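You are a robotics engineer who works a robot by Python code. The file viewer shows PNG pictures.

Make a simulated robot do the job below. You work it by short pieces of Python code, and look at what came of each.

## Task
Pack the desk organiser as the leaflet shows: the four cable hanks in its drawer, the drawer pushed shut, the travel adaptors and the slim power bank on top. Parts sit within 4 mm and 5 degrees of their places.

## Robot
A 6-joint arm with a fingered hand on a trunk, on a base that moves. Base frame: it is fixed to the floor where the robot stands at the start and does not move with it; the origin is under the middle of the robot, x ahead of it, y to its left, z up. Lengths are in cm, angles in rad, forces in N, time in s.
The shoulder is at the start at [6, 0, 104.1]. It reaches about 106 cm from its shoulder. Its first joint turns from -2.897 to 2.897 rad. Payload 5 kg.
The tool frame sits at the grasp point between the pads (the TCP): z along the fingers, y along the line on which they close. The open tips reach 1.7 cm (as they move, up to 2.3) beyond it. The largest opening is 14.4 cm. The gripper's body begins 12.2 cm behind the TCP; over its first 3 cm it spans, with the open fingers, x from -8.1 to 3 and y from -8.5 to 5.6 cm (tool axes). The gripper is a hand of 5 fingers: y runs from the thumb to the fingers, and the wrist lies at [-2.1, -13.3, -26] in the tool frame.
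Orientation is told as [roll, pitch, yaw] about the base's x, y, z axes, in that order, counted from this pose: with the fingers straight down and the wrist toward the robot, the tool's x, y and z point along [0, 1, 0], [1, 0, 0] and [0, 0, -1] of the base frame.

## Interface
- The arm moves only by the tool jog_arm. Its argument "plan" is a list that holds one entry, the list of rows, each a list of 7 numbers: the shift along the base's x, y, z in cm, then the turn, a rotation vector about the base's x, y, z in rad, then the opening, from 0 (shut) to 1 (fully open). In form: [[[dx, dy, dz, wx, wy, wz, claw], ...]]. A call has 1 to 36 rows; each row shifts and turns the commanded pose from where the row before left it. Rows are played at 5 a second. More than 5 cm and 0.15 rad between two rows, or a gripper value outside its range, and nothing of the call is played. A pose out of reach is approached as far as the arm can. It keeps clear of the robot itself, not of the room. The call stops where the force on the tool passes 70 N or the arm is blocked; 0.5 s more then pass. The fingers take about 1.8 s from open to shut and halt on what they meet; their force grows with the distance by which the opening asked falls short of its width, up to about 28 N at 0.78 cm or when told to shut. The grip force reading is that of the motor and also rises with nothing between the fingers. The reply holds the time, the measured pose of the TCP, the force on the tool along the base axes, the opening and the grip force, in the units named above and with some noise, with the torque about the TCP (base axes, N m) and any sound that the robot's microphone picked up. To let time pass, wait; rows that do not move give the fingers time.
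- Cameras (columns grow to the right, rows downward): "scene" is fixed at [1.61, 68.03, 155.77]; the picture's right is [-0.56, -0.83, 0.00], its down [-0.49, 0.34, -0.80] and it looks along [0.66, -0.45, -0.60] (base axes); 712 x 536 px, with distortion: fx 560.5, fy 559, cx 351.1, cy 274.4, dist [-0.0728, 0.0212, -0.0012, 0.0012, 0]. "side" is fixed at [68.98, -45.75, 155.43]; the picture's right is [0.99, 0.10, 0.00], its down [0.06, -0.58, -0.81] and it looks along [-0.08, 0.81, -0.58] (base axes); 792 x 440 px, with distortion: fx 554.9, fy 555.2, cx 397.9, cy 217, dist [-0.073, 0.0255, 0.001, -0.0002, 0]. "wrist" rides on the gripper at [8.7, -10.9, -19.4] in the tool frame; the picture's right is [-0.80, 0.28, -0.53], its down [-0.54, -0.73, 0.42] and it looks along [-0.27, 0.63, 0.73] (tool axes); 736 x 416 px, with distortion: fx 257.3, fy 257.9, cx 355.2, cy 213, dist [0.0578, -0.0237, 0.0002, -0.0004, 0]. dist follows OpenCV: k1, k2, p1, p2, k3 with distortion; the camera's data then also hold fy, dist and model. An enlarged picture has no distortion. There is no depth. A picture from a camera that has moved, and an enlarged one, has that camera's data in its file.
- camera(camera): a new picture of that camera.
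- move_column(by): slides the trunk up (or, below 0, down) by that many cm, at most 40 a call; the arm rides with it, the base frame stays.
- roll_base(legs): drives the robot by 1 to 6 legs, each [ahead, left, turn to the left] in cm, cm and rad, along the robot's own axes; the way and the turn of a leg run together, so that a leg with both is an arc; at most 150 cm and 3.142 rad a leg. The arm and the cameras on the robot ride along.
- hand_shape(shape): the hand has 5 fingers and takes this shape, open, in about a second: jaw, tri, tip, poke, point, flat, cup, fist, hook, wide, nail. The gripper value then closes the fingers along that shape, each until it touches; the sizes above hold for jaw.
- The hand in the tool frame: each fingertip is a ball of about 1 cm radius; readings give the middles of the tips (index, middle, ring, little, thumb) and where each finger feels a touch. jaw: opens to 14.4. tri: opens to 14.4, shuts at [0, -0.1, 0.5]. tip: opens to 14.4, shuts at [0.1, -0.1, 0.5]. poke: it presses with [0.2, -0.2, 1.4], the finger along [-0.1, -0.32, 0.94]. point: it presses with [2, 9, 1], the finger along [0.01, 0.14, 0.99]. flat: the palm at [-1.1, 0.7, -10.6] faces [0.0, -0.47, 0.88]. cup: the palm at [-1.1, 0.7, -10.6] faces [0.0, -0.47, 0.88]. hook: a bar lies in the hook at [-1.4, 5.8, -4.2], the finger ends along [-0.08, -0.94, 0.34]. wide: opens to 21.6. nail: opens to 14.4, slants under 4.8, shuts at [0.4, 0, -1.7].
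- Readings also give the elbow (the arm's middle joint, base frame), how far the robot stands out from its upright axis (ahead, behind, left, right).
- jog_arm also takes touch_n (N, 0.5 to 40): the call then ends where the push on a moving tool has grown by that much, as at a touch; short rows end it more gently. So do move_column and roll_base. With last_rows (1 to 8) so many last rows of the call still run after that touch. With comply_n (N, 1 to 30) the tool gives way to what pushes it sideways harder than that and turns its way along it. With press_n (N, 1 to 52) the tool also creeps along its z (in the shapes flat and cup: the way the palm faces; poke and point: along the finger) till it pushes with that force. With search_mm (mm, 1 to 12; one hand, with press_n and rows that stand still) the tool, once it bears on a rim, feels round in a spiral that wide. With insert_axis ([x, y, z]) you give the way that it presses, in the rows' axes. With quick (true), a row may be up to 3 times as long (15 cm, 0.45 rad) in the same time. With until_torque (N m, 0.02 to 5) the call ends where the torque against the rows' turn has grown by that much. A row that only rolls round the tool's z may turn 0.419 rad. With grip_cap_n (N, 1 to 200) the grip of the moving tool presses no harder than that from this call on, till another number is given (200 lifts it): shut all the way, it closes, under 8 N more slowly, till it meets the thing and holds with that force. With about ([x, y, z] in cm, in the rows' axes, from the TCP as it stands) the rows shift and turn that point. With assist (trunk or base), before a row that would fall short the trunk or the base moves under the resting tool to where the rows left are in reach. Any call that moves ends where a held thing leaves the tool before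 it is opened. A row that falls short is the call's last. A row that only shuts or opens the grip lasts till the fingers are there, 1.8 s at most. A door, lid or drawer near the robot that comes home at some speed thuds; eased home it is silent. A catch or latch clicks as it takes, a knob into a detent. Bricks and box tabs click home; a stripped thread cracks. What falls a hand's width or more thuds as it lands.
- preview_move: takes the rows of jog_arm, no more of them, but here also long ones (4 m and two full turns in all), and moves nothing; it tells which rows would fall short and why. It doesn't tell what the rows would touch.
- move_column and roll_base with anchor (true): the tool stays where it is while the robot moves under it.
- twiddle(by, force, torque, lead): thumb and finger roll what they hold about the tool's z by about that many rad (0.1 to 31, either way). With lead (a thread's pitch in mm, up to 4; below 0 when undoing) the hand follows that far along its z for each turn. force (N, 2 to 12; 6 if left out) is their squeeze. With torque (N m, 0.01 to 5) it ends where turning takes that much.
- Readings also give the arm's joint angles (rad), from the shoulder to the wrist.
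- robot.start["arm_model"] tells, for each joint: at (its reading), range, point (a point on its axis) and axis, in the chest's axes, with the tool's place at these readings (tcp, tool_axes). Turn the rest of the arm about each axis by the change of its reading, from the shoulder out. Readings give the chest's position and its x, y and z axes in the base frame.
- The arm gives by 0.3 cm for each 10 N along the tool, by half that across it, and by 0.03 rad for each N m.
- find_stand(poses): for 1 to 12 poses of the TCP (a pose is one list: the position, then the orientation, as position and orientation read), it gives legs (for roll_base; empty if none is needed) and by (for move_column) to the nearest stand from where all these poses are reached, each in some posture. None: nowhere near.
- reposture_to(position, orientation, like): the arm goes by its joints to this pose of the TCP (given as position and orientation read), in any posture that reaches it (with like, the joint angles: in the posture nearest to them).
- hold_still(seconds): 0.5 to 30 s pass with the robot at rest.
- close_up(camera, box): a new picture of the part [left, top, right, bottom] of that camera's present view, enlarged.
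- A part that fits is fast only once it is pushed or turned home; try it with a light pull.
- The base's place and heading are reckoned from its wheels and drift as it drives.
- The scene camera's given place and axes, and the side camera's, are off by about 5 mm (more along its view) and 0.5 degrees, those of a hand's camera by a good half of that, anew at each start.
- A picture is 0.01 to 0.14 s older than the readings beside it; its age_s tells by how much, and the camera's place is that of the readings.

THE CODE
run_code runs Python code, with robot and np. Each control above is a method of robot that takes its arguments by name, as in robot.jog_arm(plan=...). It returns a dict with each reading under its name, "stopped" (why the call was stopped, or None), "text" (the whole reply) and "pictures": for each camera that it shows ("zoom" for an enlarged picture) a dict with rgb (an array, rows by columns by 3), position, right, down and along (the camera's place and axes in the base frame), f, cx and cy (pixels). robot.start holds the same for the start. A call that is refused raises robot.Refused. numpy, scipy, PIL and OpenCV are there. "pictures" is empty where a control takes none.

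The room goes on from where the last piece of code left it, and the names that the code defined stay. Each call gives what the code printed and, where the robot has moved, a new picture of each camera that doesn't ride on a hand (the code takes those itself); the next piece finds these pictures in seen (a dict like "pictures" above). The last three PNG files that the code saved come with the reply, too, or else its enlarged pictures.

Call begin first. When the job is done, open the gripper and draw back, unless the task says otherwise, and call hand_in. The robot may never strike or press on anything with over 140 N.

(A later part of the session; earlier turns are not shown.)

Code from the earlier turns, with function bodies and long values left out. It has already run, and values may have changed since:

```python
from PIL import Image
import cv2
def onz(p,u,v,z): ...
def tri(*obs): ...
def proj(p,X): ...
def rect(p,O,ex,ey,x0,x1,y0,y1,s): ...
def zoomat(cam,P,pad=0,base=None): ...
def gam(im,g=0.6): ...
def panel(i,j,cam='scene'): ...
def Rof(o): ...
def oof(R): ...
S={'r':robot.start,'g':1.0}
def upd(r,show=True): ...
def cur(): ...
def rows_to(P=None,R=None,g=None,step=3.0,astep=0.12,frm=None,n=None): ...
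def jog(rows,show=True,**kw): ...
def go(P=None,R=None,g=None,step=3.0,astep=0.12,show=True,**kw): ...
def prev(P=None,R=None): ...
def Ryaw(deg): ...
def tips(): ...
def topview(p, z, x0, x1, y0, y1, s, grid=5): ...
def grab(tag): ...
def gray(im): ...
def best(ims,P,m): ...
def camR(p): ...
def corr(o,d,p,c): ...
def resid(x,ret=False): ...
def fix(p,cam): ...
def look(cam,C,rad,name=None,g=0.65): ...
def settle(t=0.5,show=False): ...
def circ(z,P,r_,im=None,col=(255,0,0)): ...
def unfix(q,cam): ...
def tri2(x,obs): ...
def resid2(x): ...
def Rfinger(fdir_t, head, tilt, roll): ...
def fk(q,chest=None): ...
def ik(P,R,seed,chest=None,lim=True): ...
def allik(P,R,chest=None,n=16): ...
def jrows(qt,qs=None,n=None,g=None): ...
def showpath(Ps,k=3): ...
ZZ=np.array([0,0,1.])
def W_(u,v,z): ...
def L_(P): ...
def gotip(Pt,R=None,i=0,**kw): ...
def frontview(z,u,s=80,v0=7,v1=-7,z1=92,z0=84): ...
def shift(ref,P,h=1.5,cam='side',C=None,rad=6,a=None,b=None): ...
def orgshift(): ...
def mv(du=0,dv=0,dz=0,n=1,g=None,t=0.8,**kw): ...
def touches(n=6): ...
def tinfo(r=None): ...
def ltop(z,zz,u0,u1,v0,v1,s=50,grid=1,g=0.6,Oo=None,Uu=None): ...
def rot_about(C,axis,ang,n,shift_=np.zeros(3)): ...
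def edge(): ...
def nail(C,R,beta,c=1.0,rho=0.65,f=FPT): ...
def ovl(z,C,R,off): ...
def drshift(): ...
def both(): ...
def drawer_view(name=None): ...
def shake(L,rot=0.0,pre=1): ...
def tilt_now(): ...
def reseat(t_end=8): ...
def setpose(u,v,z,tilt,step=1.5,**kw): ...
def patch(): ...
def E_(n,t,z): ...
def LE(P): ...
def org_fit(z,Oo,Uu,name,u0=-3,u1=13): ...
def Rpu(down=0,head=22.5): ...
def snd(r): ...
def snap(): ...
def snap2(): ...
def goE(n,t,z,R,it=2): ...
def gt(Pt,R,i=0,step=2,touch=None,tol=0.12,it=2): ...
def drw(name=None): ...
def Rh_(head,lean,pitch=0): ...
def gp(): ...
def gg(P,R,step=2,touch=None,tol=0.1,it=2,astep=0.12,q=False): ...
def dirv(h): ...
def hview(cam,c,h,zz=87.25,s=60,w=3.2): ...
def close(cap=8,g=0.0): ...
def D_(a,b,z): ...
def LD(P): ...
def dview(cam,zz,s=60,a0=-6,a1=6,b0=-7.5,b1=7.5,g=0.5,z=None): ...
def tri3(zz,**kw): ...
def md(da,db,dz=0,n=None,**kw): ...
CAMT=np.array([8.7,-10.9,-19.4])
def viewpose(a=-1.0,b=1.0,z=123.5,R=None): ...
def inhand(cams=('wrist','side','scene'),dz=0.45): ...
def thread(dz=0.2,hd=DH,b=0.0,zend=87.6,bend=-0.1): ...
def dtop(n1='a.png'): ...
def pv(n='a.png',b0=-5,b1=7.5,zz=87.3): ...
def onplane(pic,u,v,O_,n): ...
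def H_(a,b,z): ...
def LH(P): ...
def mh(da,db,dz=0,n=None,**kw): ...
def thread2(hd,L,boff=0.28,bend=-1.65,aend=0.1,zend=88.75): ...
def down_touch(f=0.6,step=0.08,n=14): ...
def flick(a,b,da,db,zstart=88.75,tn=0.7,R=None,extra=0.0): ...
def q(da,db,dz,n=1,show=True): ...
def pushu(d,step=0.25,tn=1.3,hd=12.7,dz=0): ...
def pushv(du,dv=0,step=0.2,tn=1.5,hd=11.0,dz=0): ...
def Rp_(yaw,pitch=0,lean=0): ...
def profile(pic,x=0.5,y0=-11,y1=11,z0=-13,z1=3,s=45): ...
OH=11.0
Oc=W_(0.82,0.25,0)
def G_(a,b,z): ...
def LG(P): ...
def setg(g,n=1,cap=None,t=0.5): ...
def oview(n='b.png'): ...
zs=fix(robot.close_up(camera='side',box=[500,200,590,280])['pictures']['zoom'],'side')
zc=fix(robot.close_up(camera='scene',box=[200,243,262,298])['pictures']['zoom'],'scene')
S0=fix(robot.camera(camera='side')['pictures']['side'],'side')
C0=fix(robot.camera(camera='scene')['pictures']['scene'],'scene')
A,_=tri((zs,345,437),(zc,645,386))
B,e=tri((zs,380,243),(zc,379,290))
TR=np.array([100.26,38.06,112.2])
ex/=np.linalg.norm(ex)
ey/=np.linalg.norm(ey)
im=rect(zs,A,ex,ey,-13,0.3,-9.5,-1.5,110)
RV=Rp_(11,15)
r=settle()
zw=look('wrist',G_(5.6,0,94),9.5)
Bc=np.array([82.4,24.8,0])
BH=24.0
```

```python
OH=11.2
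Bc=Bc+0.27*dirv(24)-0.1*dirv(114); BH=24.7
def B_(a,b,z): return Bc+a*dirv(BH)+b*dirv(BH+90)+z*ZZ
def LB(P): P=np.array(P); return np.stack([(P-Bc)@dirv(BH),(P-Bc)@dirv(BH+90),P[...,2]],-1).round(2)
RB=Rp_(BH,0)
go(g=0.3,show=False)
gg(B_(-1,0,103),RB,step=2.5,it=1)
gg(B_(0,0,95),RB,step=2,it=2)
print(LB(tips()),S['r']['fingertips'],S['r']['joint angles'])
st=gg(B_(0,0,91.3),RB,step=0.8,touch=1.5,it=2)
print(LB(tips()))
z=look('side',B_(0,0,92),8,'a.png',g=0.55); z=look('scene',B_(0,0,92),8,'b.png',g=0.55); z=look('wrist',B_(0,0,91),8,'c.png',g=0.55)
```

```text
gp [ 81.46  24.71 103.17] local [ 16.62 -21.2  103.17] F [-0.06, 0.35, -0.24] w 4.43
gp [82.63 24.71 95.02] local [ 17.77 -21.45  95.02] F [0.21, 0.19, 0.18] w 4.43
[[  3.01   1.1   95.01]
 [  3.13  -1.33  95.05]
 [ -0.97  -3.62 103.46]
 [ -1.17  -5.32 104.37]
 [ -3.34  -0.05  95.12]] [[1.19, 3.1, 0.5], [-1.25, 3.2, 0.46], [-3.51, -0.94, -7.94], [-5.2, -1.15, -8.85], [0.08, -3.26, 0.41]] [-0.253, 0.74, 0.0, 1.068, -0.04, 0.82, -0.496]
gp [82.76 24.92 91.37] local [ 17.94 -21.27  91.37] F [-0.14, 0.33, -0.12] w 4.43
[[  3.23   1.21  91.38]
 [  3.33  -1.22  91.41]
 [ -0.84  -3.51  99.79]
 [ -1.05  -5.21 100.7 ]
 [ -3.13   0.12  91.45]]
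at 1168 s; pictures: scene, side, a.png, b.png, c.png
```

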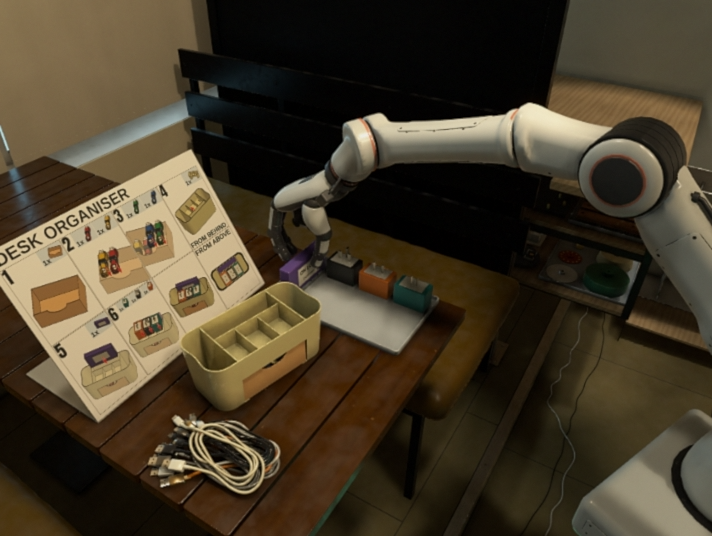

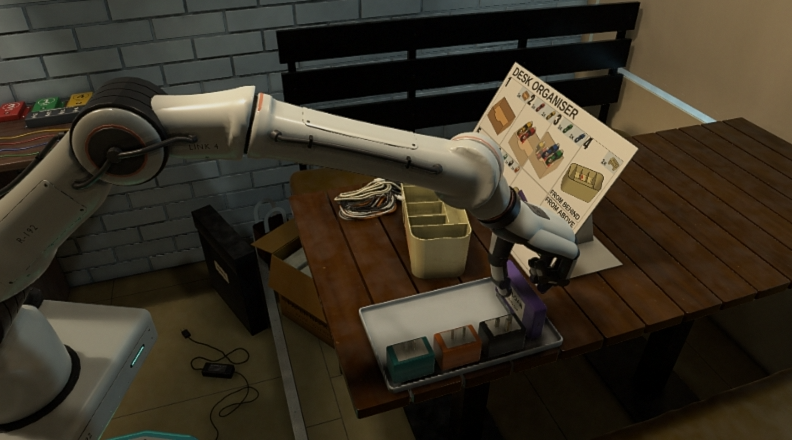

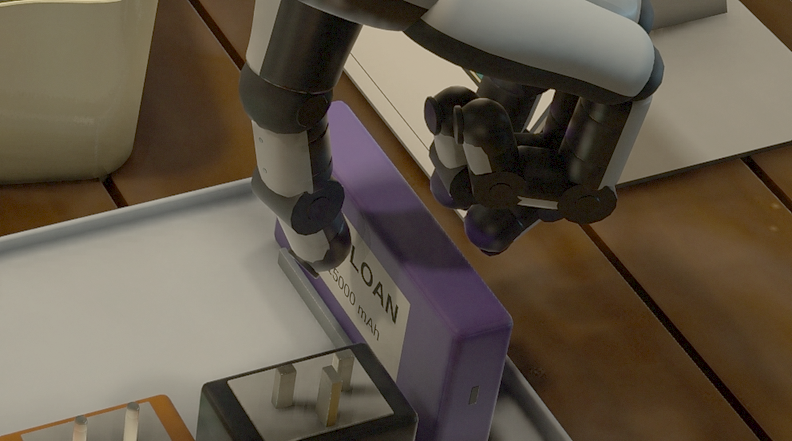

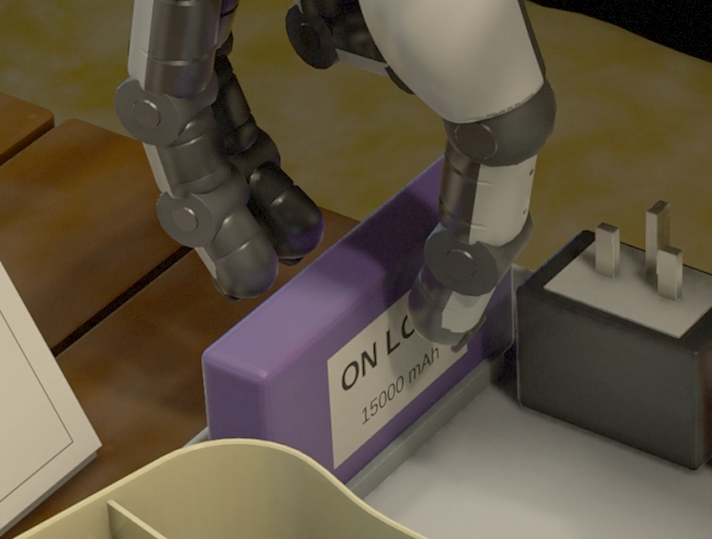

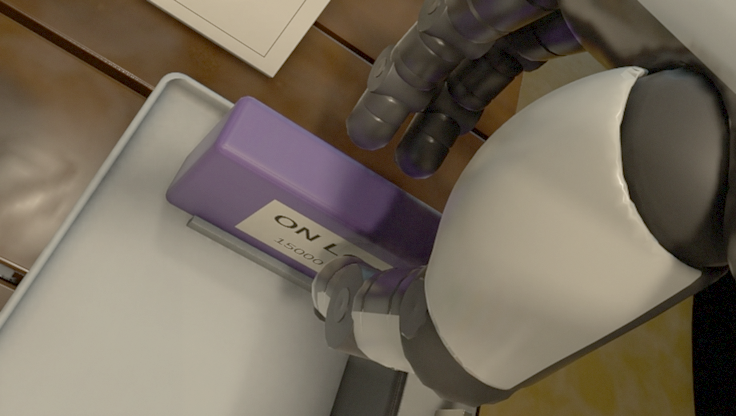

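```python
Image.fromarray(ltop(z,92.3,-4,4,-4,7.5,70,1,0.55,Bc,dirv(BH))).save('a.png')
jog([[0,0,-0.15,0,0,0,S['g']]],show=False)
def setg(g,n=1,cap=None,t=0.5,fr=None):
    kw={'grip_cap_n':cap} if cap else {}
    g0=S['g']; r=jog([[0,0,0,0,0,0,float(g0+(g-g0)*(k+1)/n)] for k in range(n)],show=False,**kw); snd(r); r=settle(t); snd(r)
    print('g',round(g,3),'w',r['width'],'gf',r['grip_force'],'F',r['mean force'],'T',r['wrist_torque'],'ft',[r['fingertips'][i] for i in (0,1,4)],'touch',r.get('touch'))
setg(0.0,4,cap=5); setg(0.0,2,cap=20)
print(LB(gp()))
jog([[0,0,0.3,0,0,0,0]]*5,show=False); r=settle(0.8); print(r['width'],r['mean force'],r['wrist_torque'],r.get('touch'))
z=look('side',B_(0,0,92),8,'b.png',g=0.55); z=look('scene',B_(0,0,92),8,'c.png',g=0.55)
```

```text
g 0.0 w 2.34 gf 4.8 F [-0.38, 0.31, 0.17] T [0.01, -0.02, 0.04] ft [[1.21, 1.87, 0.5], [-1.22, 1.87, 0.5], [0.02, -2.29, 0.47]] touch [[1.2, 1.15, 0.45], [-1.32, 1.08, 0.53], None, None, [-0.05, -1.44, 0.35]]
g 0.0 w 2.05 gf 20.2 F [-0.37, -0.06, -0.47] T [0.0, -0.05, 0.03] ft [[1.21, 1.79, 0.52], [-1.31, 1.88, 0.55], [0.06, -2.2, 0.41]] touch [[1.22, 1.12, 0.47], [-1.26, 1.11, 0.48], None, None, [0.02, -1.4, 0.5]]
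[ 0.04  0.11 91.27]
2.04 [0.16, 0.05, -3.02] [-0.01, -0.02, 0.02] [[1.19, 1.11, 0.56], [-1.33, 1.1, 0.54], None, None, [-0.07, -1.43, 0.47]]
at 1176 s; pictures: scene, side, a.png, b.png, c.png
```

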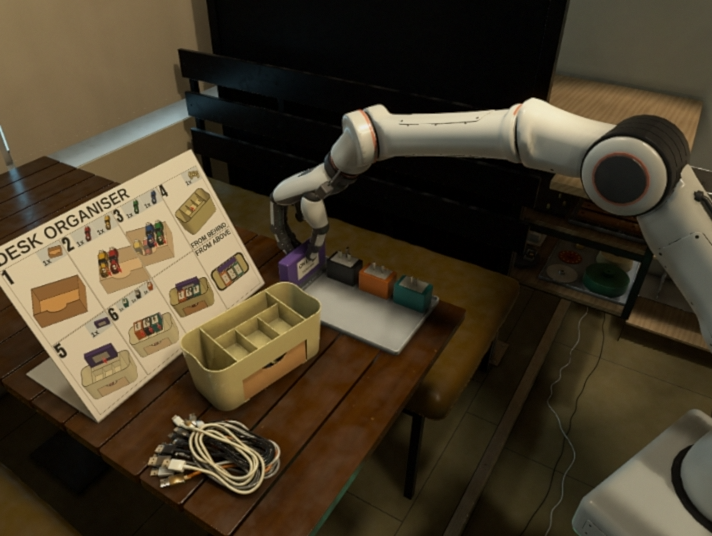

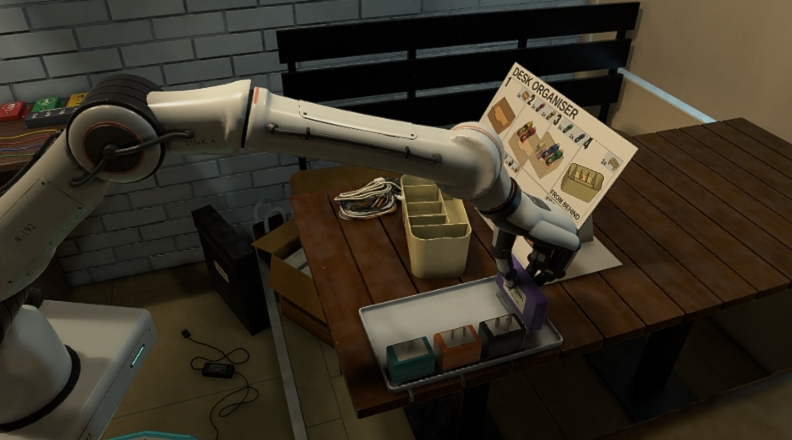

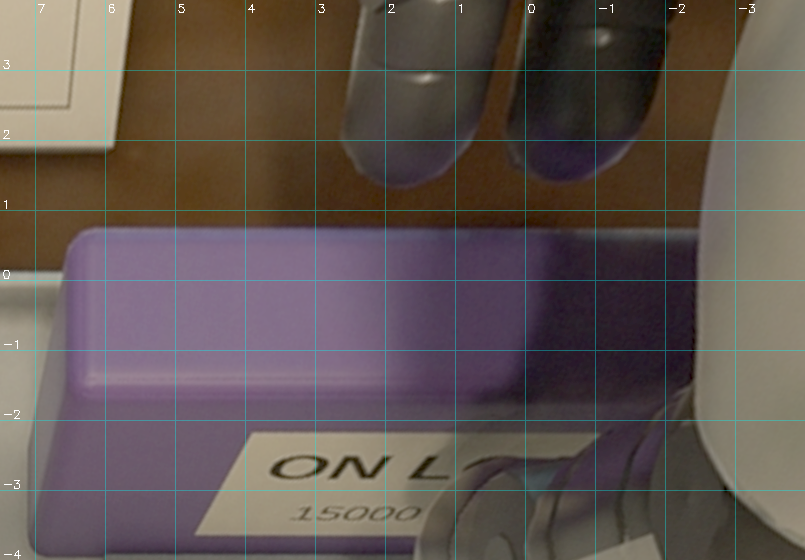

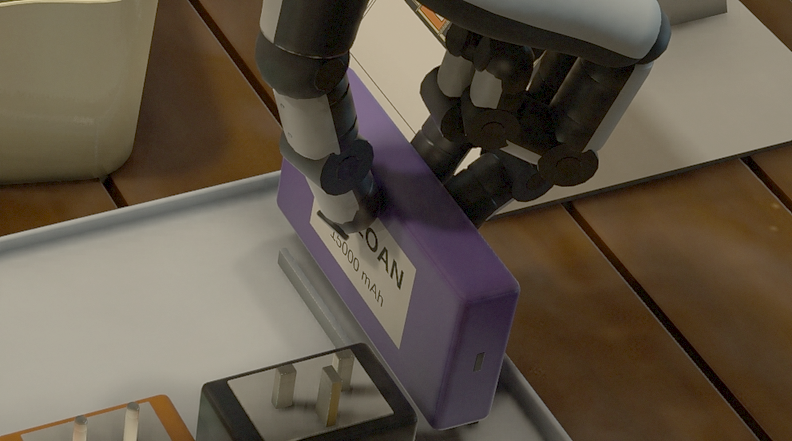

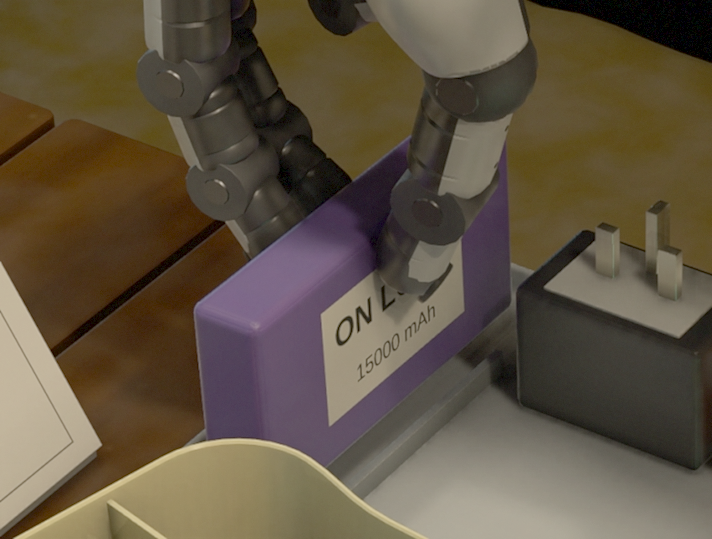

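```python
g0=gp()
gg(np.array([g0[0]-1,g0[1],103.5]),RB,step=1.5,it=1)
RO=Rp_(OH,0)
gg(G_(9.3,0,103.5),RO,step=2,it=2)
gg(G_(9.3,0,101.6),RO,step=0.8,touch=1.5,it=2)
print(LG(gp()),S['r']['fingertips'],S['r']['wrist_torque'],S['r']['orientation'])
zs=look('side',G_(8,0,97),9,'a.png',g=0.55); zc=look('scene',G_(8,0,97),9,'b.png',g=0.55); zw=look('wrist',G_(9,2,96),8,'c.png',g=0.55)
```

```text
gp [ 81.65  24.81 103.24] local [ 16.83 -21.14 103.24] F [-0.3, -0.19, -2.85] w 2.04
gp [ 70.57  44.12 103.52] local [ 10.12   0.08 103.52] F [-0.27, -0.18, -2.97] w 1.93
gp [ 70.59  43.92 101.62] local [ 10.09  -0.12 101.62] F [-0.07, 0.24, -3.11] w 1.94
[  9.28  -0.19 101.62] [[1.22, 1.75, 0.58], [-1.31, 1.88, 0.55], [-3.53, -0.5, -9.32], [-5.28, -0.71, -9.95], [0.06, -2.2, 0.41]] [-0.01, -0.01, -0.03] [0.003, -0.006, 0.201]
at 1186 s; pictures: scene, side, a.png, b.png, c.png
```

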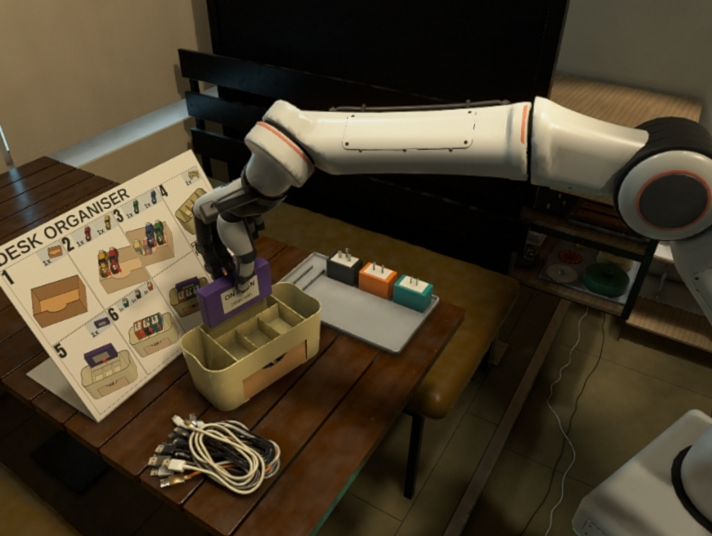

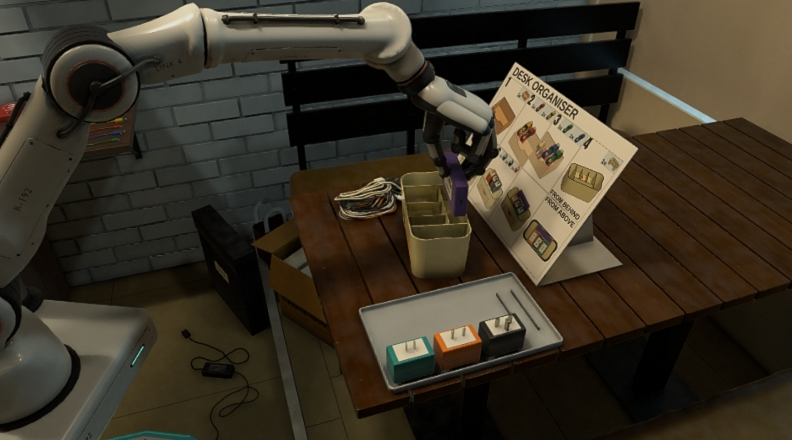

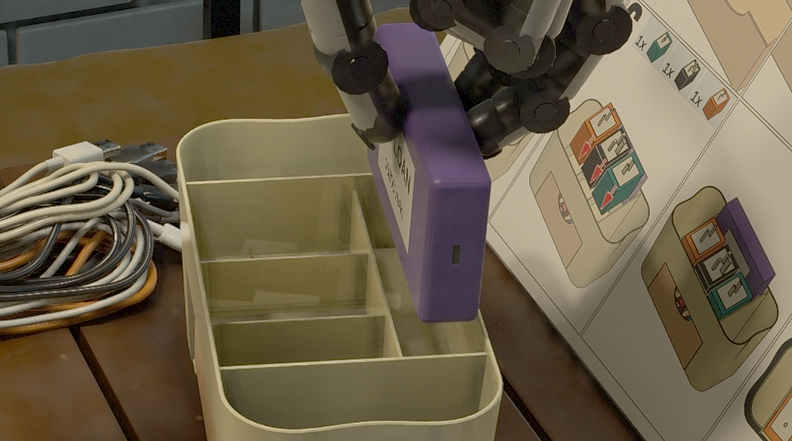

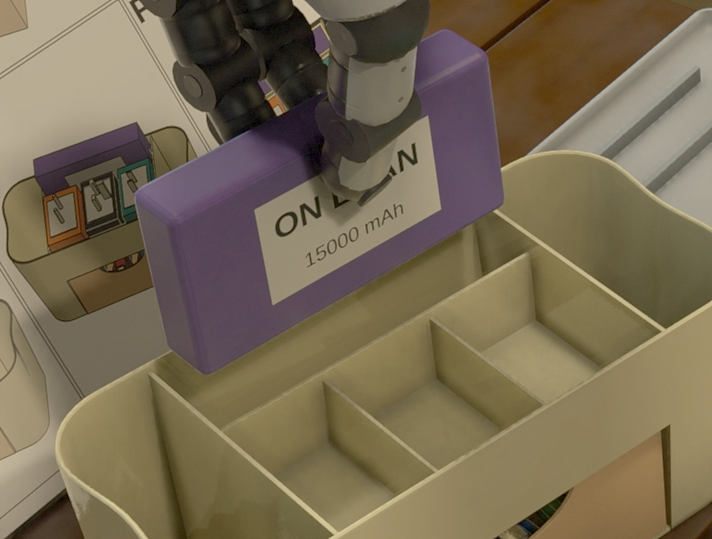

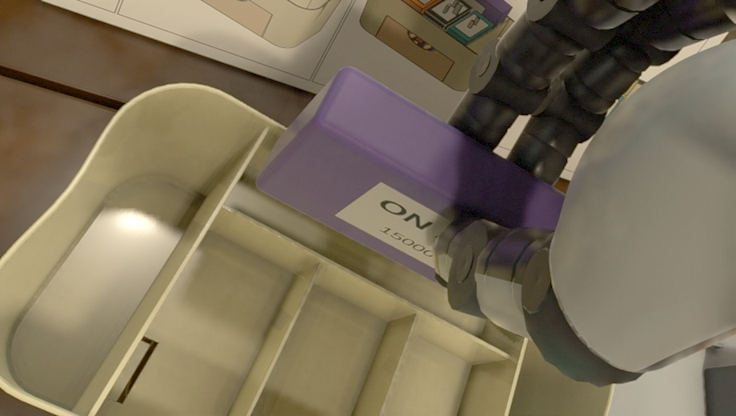

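```python
def drawbox(im,pic,F,a0,a1,b0,b1,z0,z1,col,sc=1):
    C={(i,j,k):proj(pic,np.array([F(a,b,z_)]))[0] for i,a in enumerate((a0,a1)) for j,b in enumerate((b0,b1)) for k,z_ in enumerate((z0,z1))}
    for u in C:
        for v in C:
            if u<v and sum(abs(np.array(u)-v))==1: cv2.line(im,tuple(np.round((C[u]+0.5)*sc*16-8).astype(int)),tuple(np.round((C[v]+0.5)*sc*16-8).astype(int)),col,1,cv2.LINE_AA,4)
def dline(im,pic,P,Q,col,sc=1):
    u,v=proj(pic,np.array([P,Q])); cv2.line(im,tuple(np.round((u+0.5)*sc*16-8).astype(int)),tuple(np.round((v+0.5)*sc*16-8).astype(int)),col,1,cv2.LINE_AA,4)
def orgmodel(im,pic,sc=1,col=(255,0,0)):
    for b in (6.85,-6.85): dline(im,pic,G_(0,b,94.95),G_(11,b,94.95),col,sc)
    for b in (2.28,-2.28): dline(im,pic,G_(0,b,93.8),G_(7.64,b,93.8),col,sc)
    dline(im,pic,G_(7.64,-6.85,94.3),G_(7.64,6.85,94.3),col,sc)
    for a in (0,11.02): dline(im,pic,G_(a,-8.5,95.2),G_(a,8.5,95.2),col,sc)
def ovl(pic,boxes,name,sc=2,g=0.55):
    im=cv2.resize(gam(pic['rgb'],g),None,fx=sc,fy=sc,interpolation=cv2.INTER_CUBIC); orgmodel(im,pic,sc)
    for bx in boxes: drawbox(im,pic,G_,*bx,(0,255,0),sc)
    Image.fromarray(im).save(name)
a_,b_,z_=LG(gp()); bx=(a_-0.17-1.2,a_-0.17+1.2,b_-0.11-6.42,b_-0.11+6.42,z_-5.87,z_+1.03)
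for pic,n in ((zs,'a.png'),(zc,'b.png'),(zw,'c.png')): ovl(pic,[bx],n)
```

```text
at 1186 s; pictures: a.png, b.png, c.png
```

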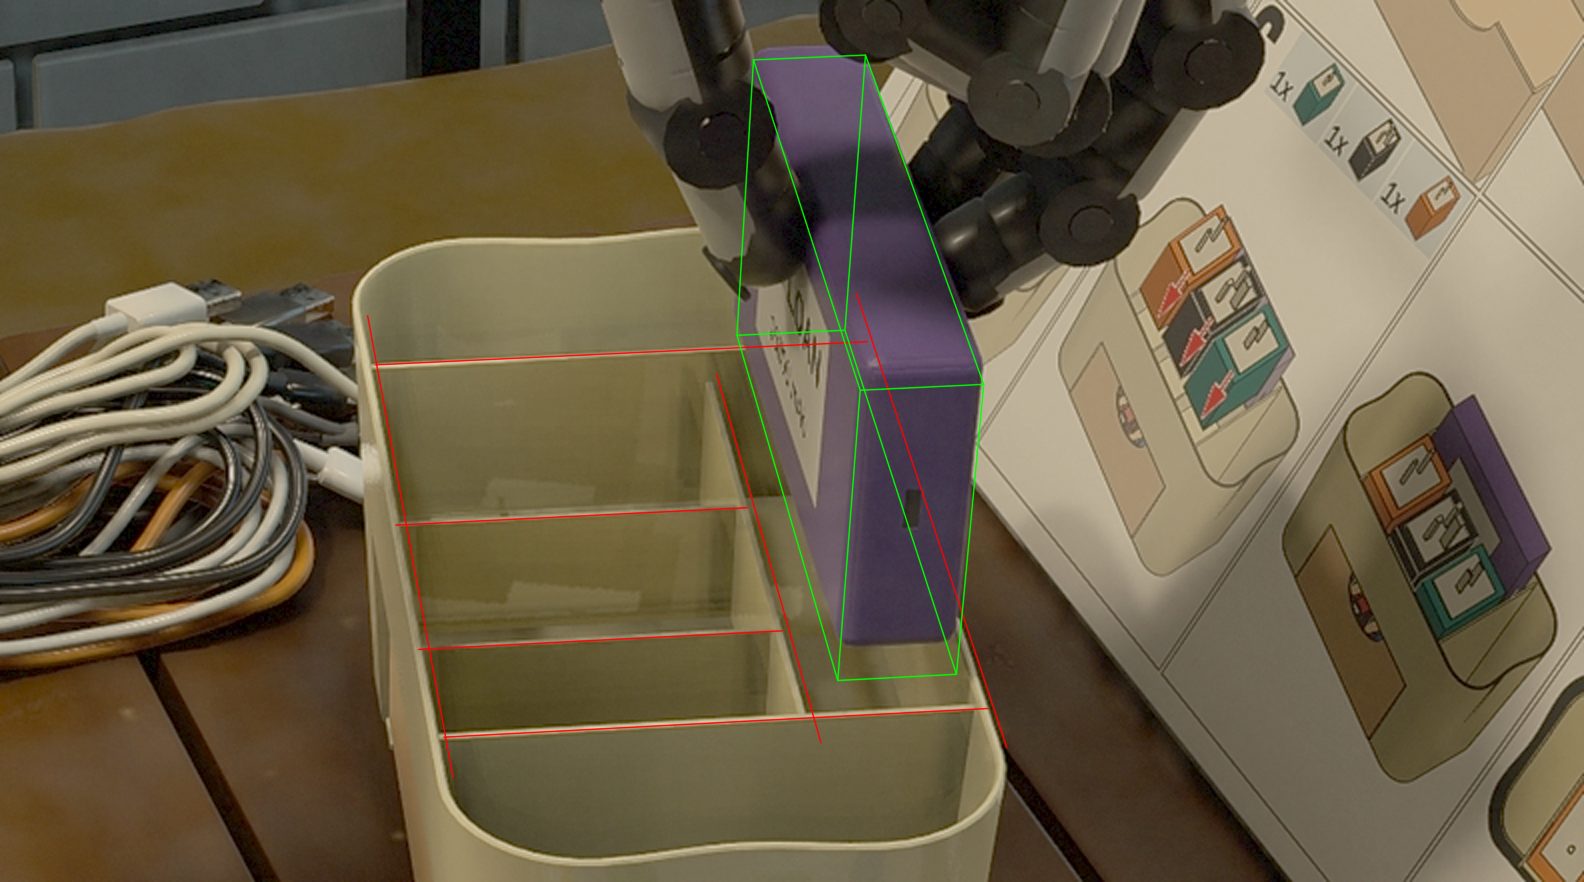

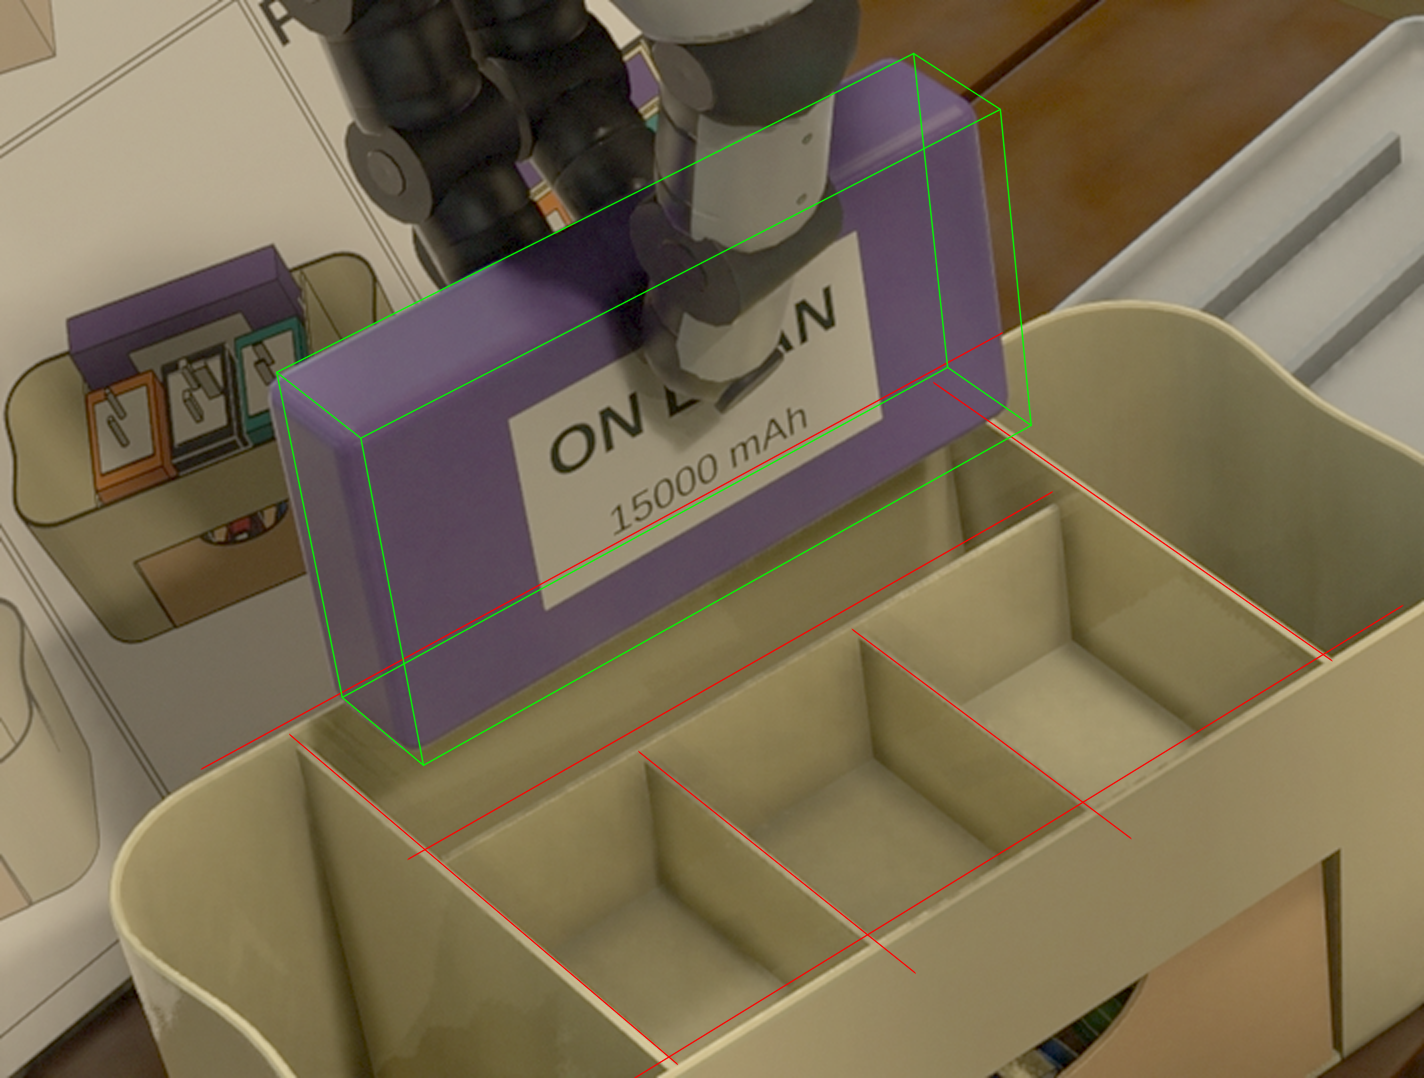

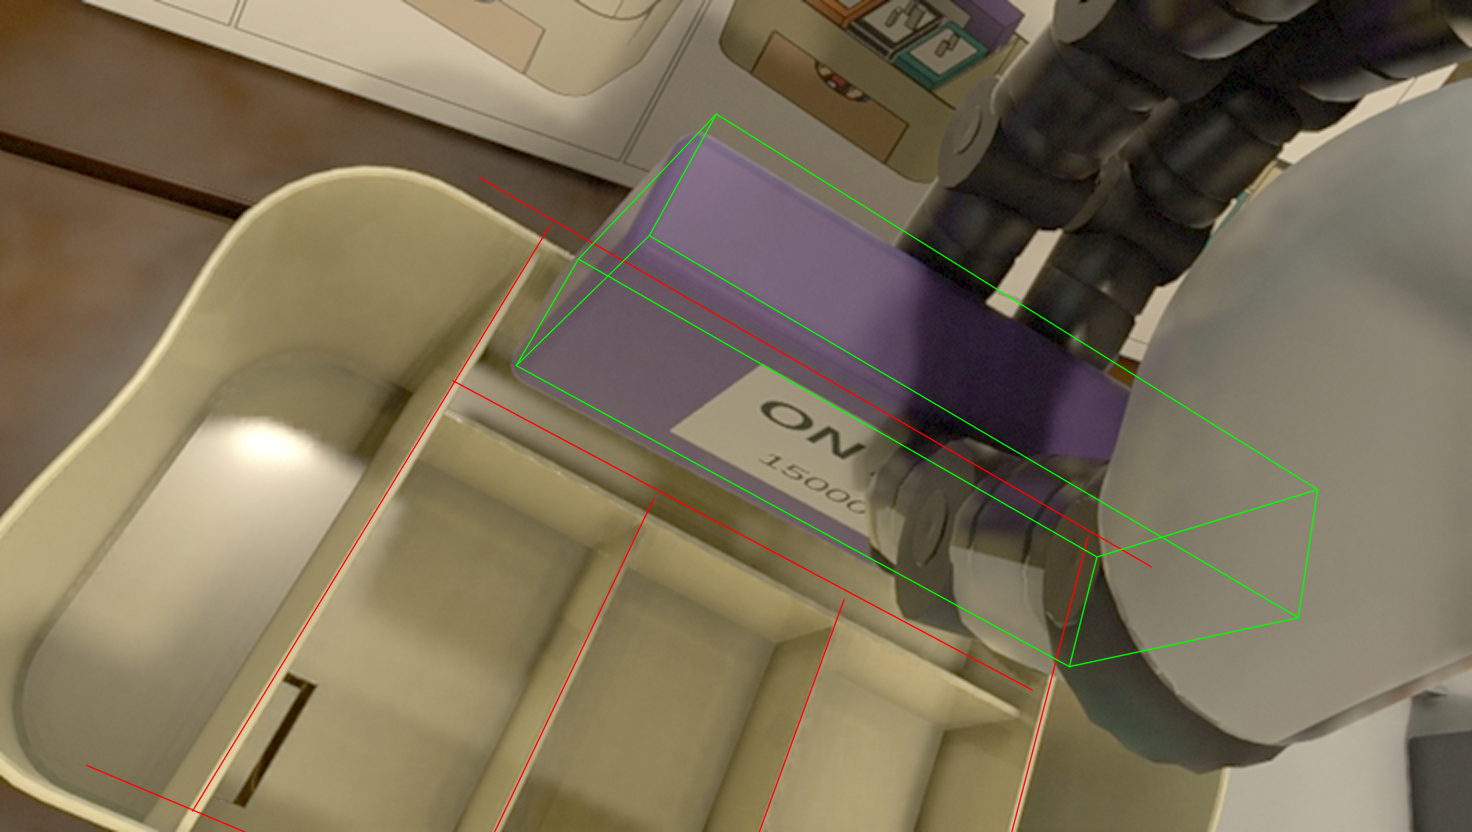

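```python
Oc=Oc-0.12*dirv(OH)
def mg(da,db,dz=0,step=0.3,**kw):
    d=da*dirv(OH)+db*dirv(OH+90)+dz*ZZ; n=max(1,int(np.ceil(np.linalg.norm(d)/step)))
    r=jog([[*map(float,d/n),0,0,0,S['g']]]*n,show=False,**kw); st=r['stopped']; snd(r); r=settle(0.6)
    print('gp',LG(gp()),r['mean force'],r['wrist_torque'],st); return st
st=mg(0,0.08,-2.6,0.3,touch_n=1.5)
if not st: st=mg(0,0,-1.9,0.3,touch_n=1.5)
a_,b_,z_=LG(gp()); bx=(a_-0.17-1.2,a_-0.17+1.2,b_+0.11-6.42,b_+0.11+6.42,z_-5.7,z_+1.03)
zs=look('side',G_(8,0,95),9); zc=look('scene',G_(8,0,95),9); zw=look('wrist',G_(9,3,95),7)
for pic,n in ((zs,'a.png'),(zc,'b.png'),(zw,'c.png')): Image.fromarray(gam(pic['rgb'],0.55)).save(n)
```

```text
gp [ 9.31  0.13 98.97] [-0.44, -0.17, -2.92] [0.03, 0.0, 0.01] None
gp [ 9.38  0.05 96.91] [0.38, -0.14, -2.93] [0.01, -0.01, 0.01] None
at 1191 s; pictures: scene, side, a.png, b.png, c.png
```

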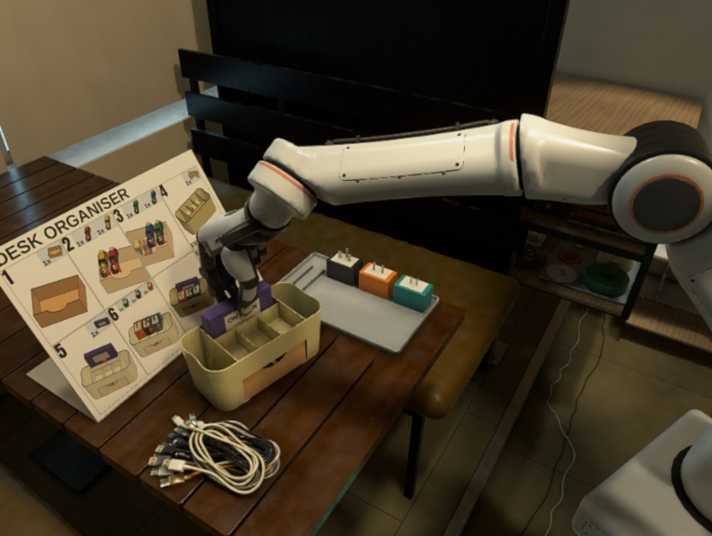

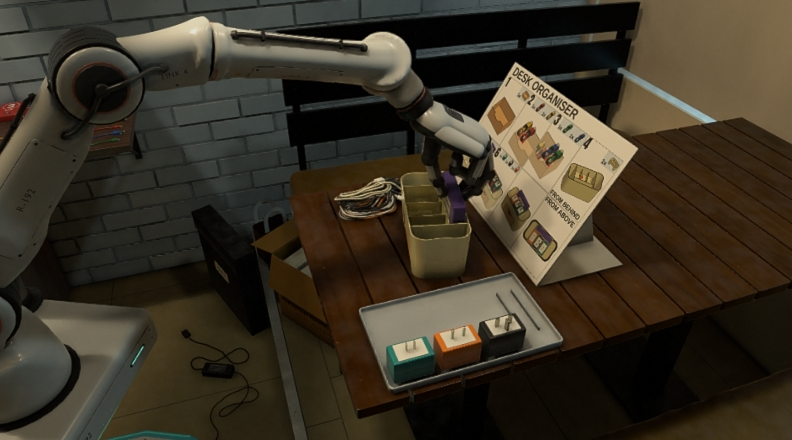

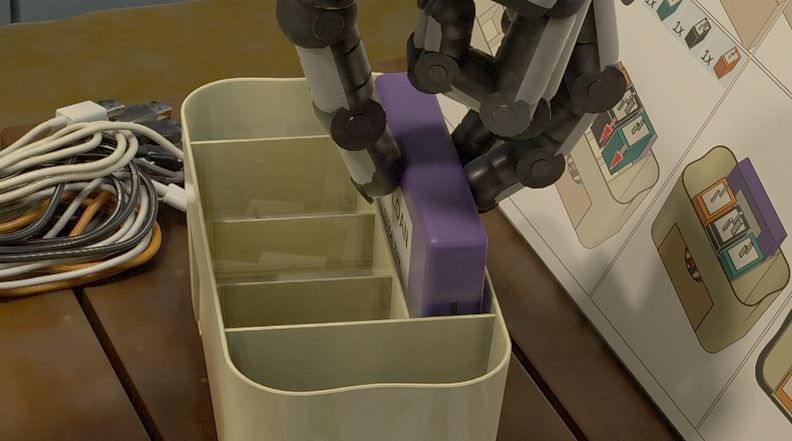

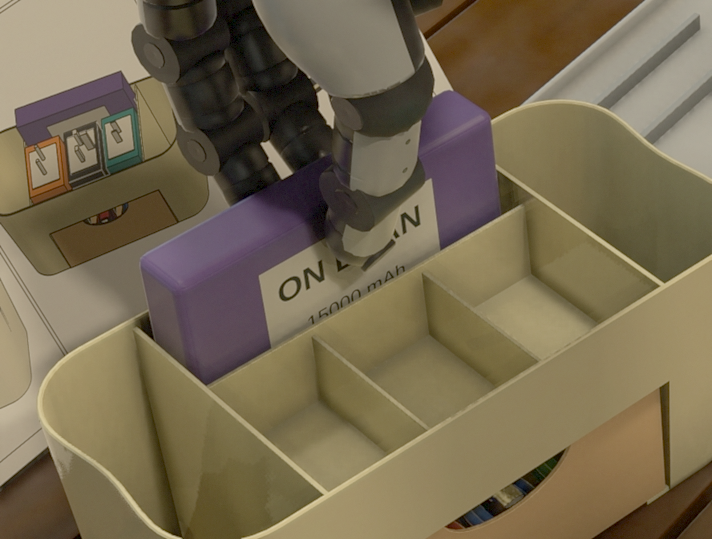

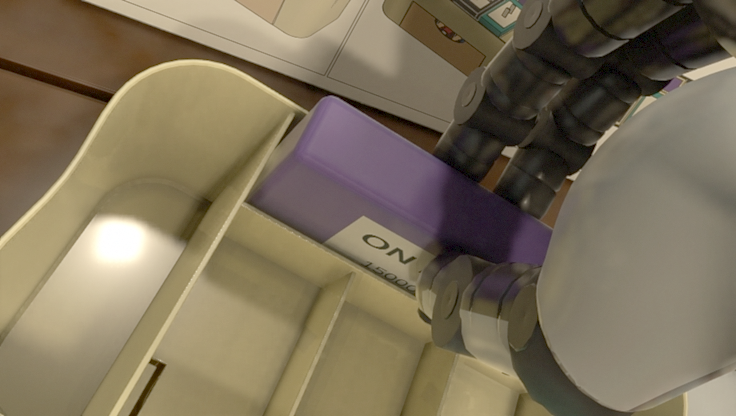

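```python
for k in range(10):
    jog([[0,0,-0.1,0,0,0,0]],show=False); r=settle(0.6); print(LG(gp()),r['mean force'],r['wrist_torque'])
    if r['mean force'][2]>-0.8: break
setg(0.2,2); setg(0.27,1)
mg(0,0,5,1.0)
def topview(n='a.png',zs_=(95.2,97.4),cam=(6,0.5,127)):
    go(G_(*cam)-RV@CAMT,RV,step=3,show=False); r=settle()
    zw=look('wrist',G_(5.6,0,95),9.5); print(LG(zw['position']))
    Image.fromarray(np.hstack([ltop(zw,zz_,-1,12,-8,8,55,1,0.6,Oc,dirv(OH)) for zz_ in zs_])).save(n); return zw
zw=topview(cam=(9,0,127))
zs=look('side',G_(8,0,95),9,'b.png',g=0.55)
```

```text
[ 9.38  0.05 96.91] [-0.11, -0.22, -2.76] [0.02, -0.03, 0.02]
[ 9.24 -0.03 96.74] [0.18, 0.27, -2.89] [0.0, 0.0, 0.02]
[ 9.22  0.18 96.73] [-0.24, 0.37, -2.68] [-0.01, -0.02, 0.03]
[ 9.16  0.17 96.62] [0.12, -0.01, -2.26] [0.0, -0.01, -0.01]
[ 9.16  0.16 96.62] [-0.4, 0.56, -2.15] [-0.03, -0.02, -0.03]
[ 9.41  0.11 96.61] [-0.19, -0.82, 0.45] [0.02, 0.02, 0.02]
g 0.2 w 2.91 gf 0.0 F [0.09, 0.02, 0.12] T [-0.02, 0.04, -0.02] ft [[1.14, 2.36, 0.67], [-1.32, 2.37, 0.48], [0.01, -2.56, 0.37]] touch None
g 0.27 w 3.78 gf 0.1 F [0.09, -0.34, -0.28] T [-0.01, -0.01, -0.01] ft [[1.1, 2.86, 0.61], [-1.11, 2.89, 0.69], [0.04, -3.03, 0.45]] touch None
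gp [  9.4    0.1  101.45] [-0.07, -0.16, 0.0] [-0.02, -0.02, -0.01] None
[  6.42   2.13 125.85]
at 1205 s; pictures: scene, side, a.png, b.png
```

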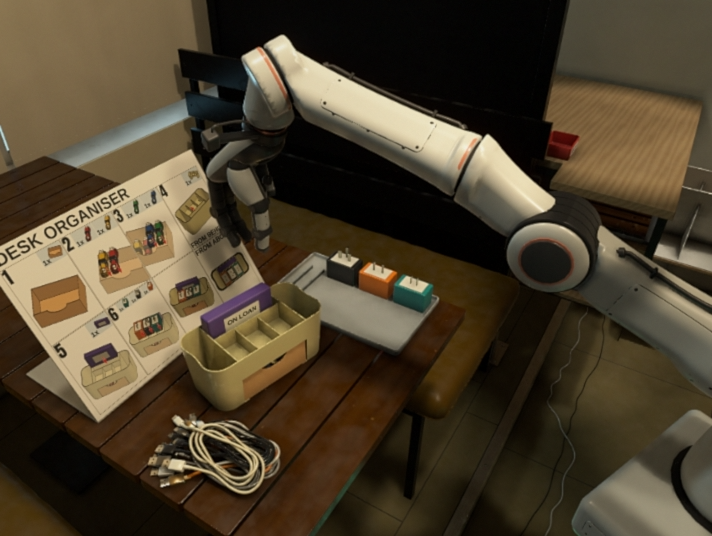

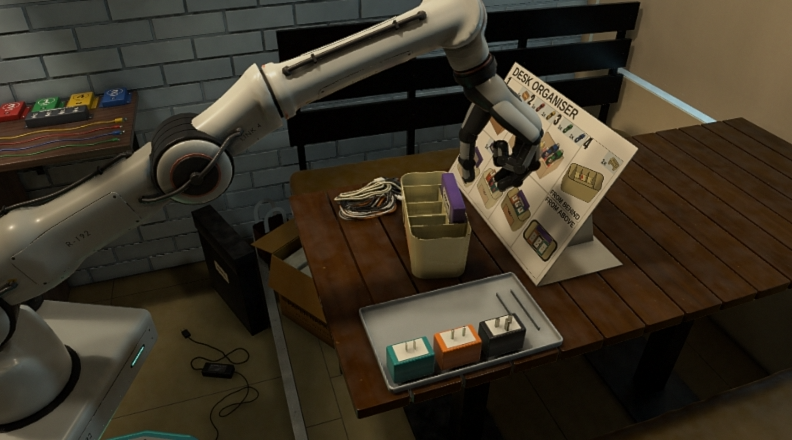

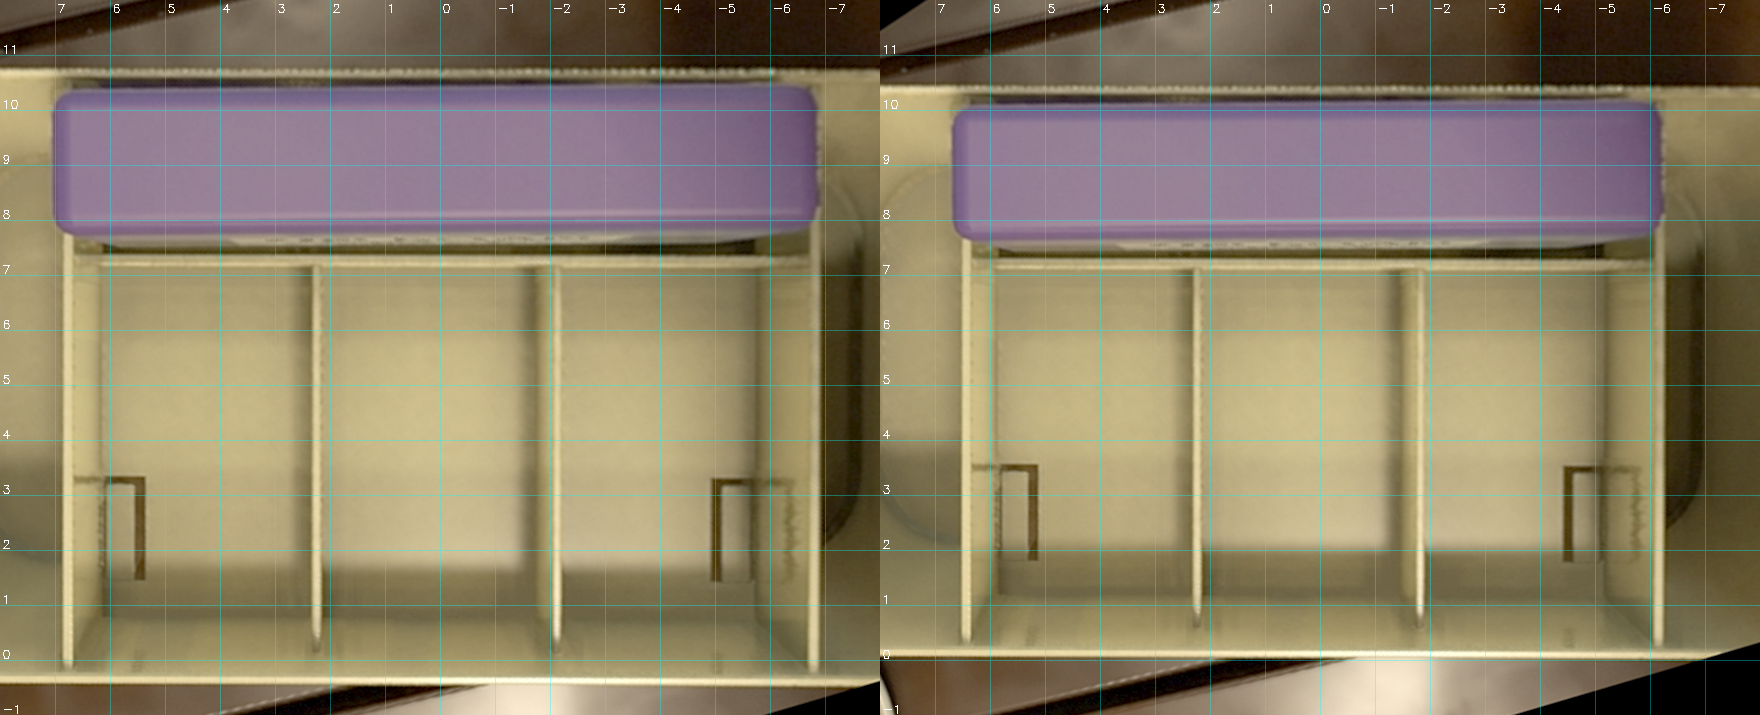

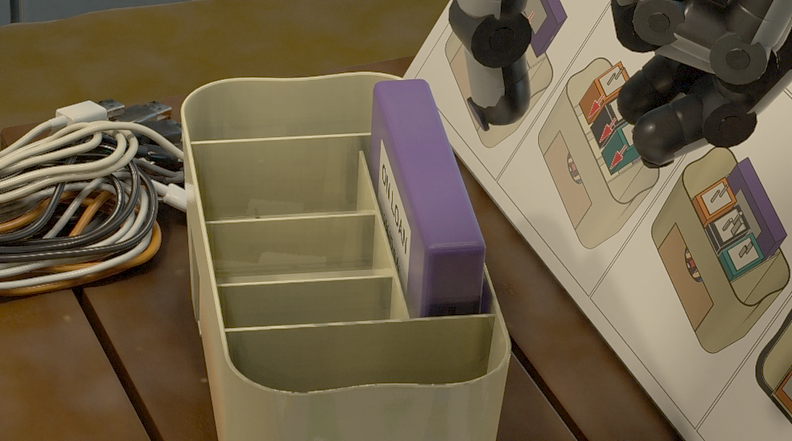

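```python
gg(G_(9.3,0.1,102),RO,step=2.5,it=1)
gg(G_(9.3,0.1,96.65),RO,step=1.0,touch=1.5,it=2)
setg(0.0,4,cap=5); setg(0.0,1,cap=15)
mg(0,0,0.2); mg(0,-0.2,0,0.1); 
for k in range(6):
    jog([[0,0,-0.08,0,0,0,0]],show=False); r=settle(0.6); print(LG(gp()),r['mean force'])
    if r['mean force'][2]>-0.8: break
setg(0.2,2); setg(0.27,1)
mg(0,0,5,1.0)
zw=topview(cam=(5.5,0.5,126))
AD={'teal':(64.8,10.85),'orange':(71.9,14.0),'black':(78.95,17.2)}
ims=[]
for c in ('side','scene'):
    ims.append(np.hstack([ltop(look(c,[*AD[k],90],5.5),90.1,-4.5,4.5,-3.2,3.2,55,1,0.55,np.array([*AD[k],0]),dirv(25)) for k in AD]))
Image.fromarray(np.vstack(ims)).save('b.png')
```

```text
gp [ 70.39  44.09 102.12] local [  9.94   0.1  102.12] F [-0.35, -0.2, 0.3] w 3.79
gp [70.53 44.32 96.67] local [10.12  0.29 96.67] F [-0.12, -0.36, -0.09] w 3.79
g 0.0 w 2.93 gf 5.2 F [-0.68, -0.53, -0.24] T [-0.01, -0.02, 0.01] ft [[1.17, 2.3, 0.41], [-1.28, 2.21, 0.47], [-0.1, -2.1, 0.28]] touch [None, [-1.18, 1.28, 0.33], None, None, [-0.04, -1.09, 0.37]]
g 0.0 w 2.52 gf 14.6 F [-0.67, 0.18, 0.12] T [-0.01, -0.01, 0.02] ft [[1.16, 2.11, 0.47], [-1.19, 2.07, 0.47], [-0.02, -1.97, 0.29]] touch [[1.22, 1.31, 0.45], [-1.16, 1.37, 0.35], None, None, [0.08, -1.12, 0.39]]
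gp [ 9.42  0.27 96.72] [0.04, 0.23, -3.0] [0.01, 0.01, -0.02] None
gp [ 9.32 -0.08 96.69] [-0.09, -0.25, -3.0] [0.01, 0.02, -0.03] None
[ 9.36 -0.02 96.85] [0.06, -0.09, -0.08]
g 0.2 w 2.88 gf 0.1 F [0.09, -0.2, -0.32] T [0.0, -0.01, 0.01] ft [[1.23, 2.15, 0.46], [-1.11, 2.29, 0.49], [0.0, -2.28, 0.35]] touch [[1.21, 1.22, 0.49], None, None, None, [-0.02, -1.24, 0.37]]
g 0.27 w 3.75 gf 0.0 F [0.01, 0.1, 0.05] T [0.0, -0.06, -0.01] ft [[1.26, 2.92, 0.59], [-1.28, 2.93, 0.61], [-0.06, -3.08, 0.36]] touch None
gp [  9.36  -0.1  101.62] [-0.09, -0.21, 0.04] [0.0, 0.03, -0.01] None
[  5.72   0.54 126.35]
at 1226 s; pictures: scene, side, a.png, b.png
```

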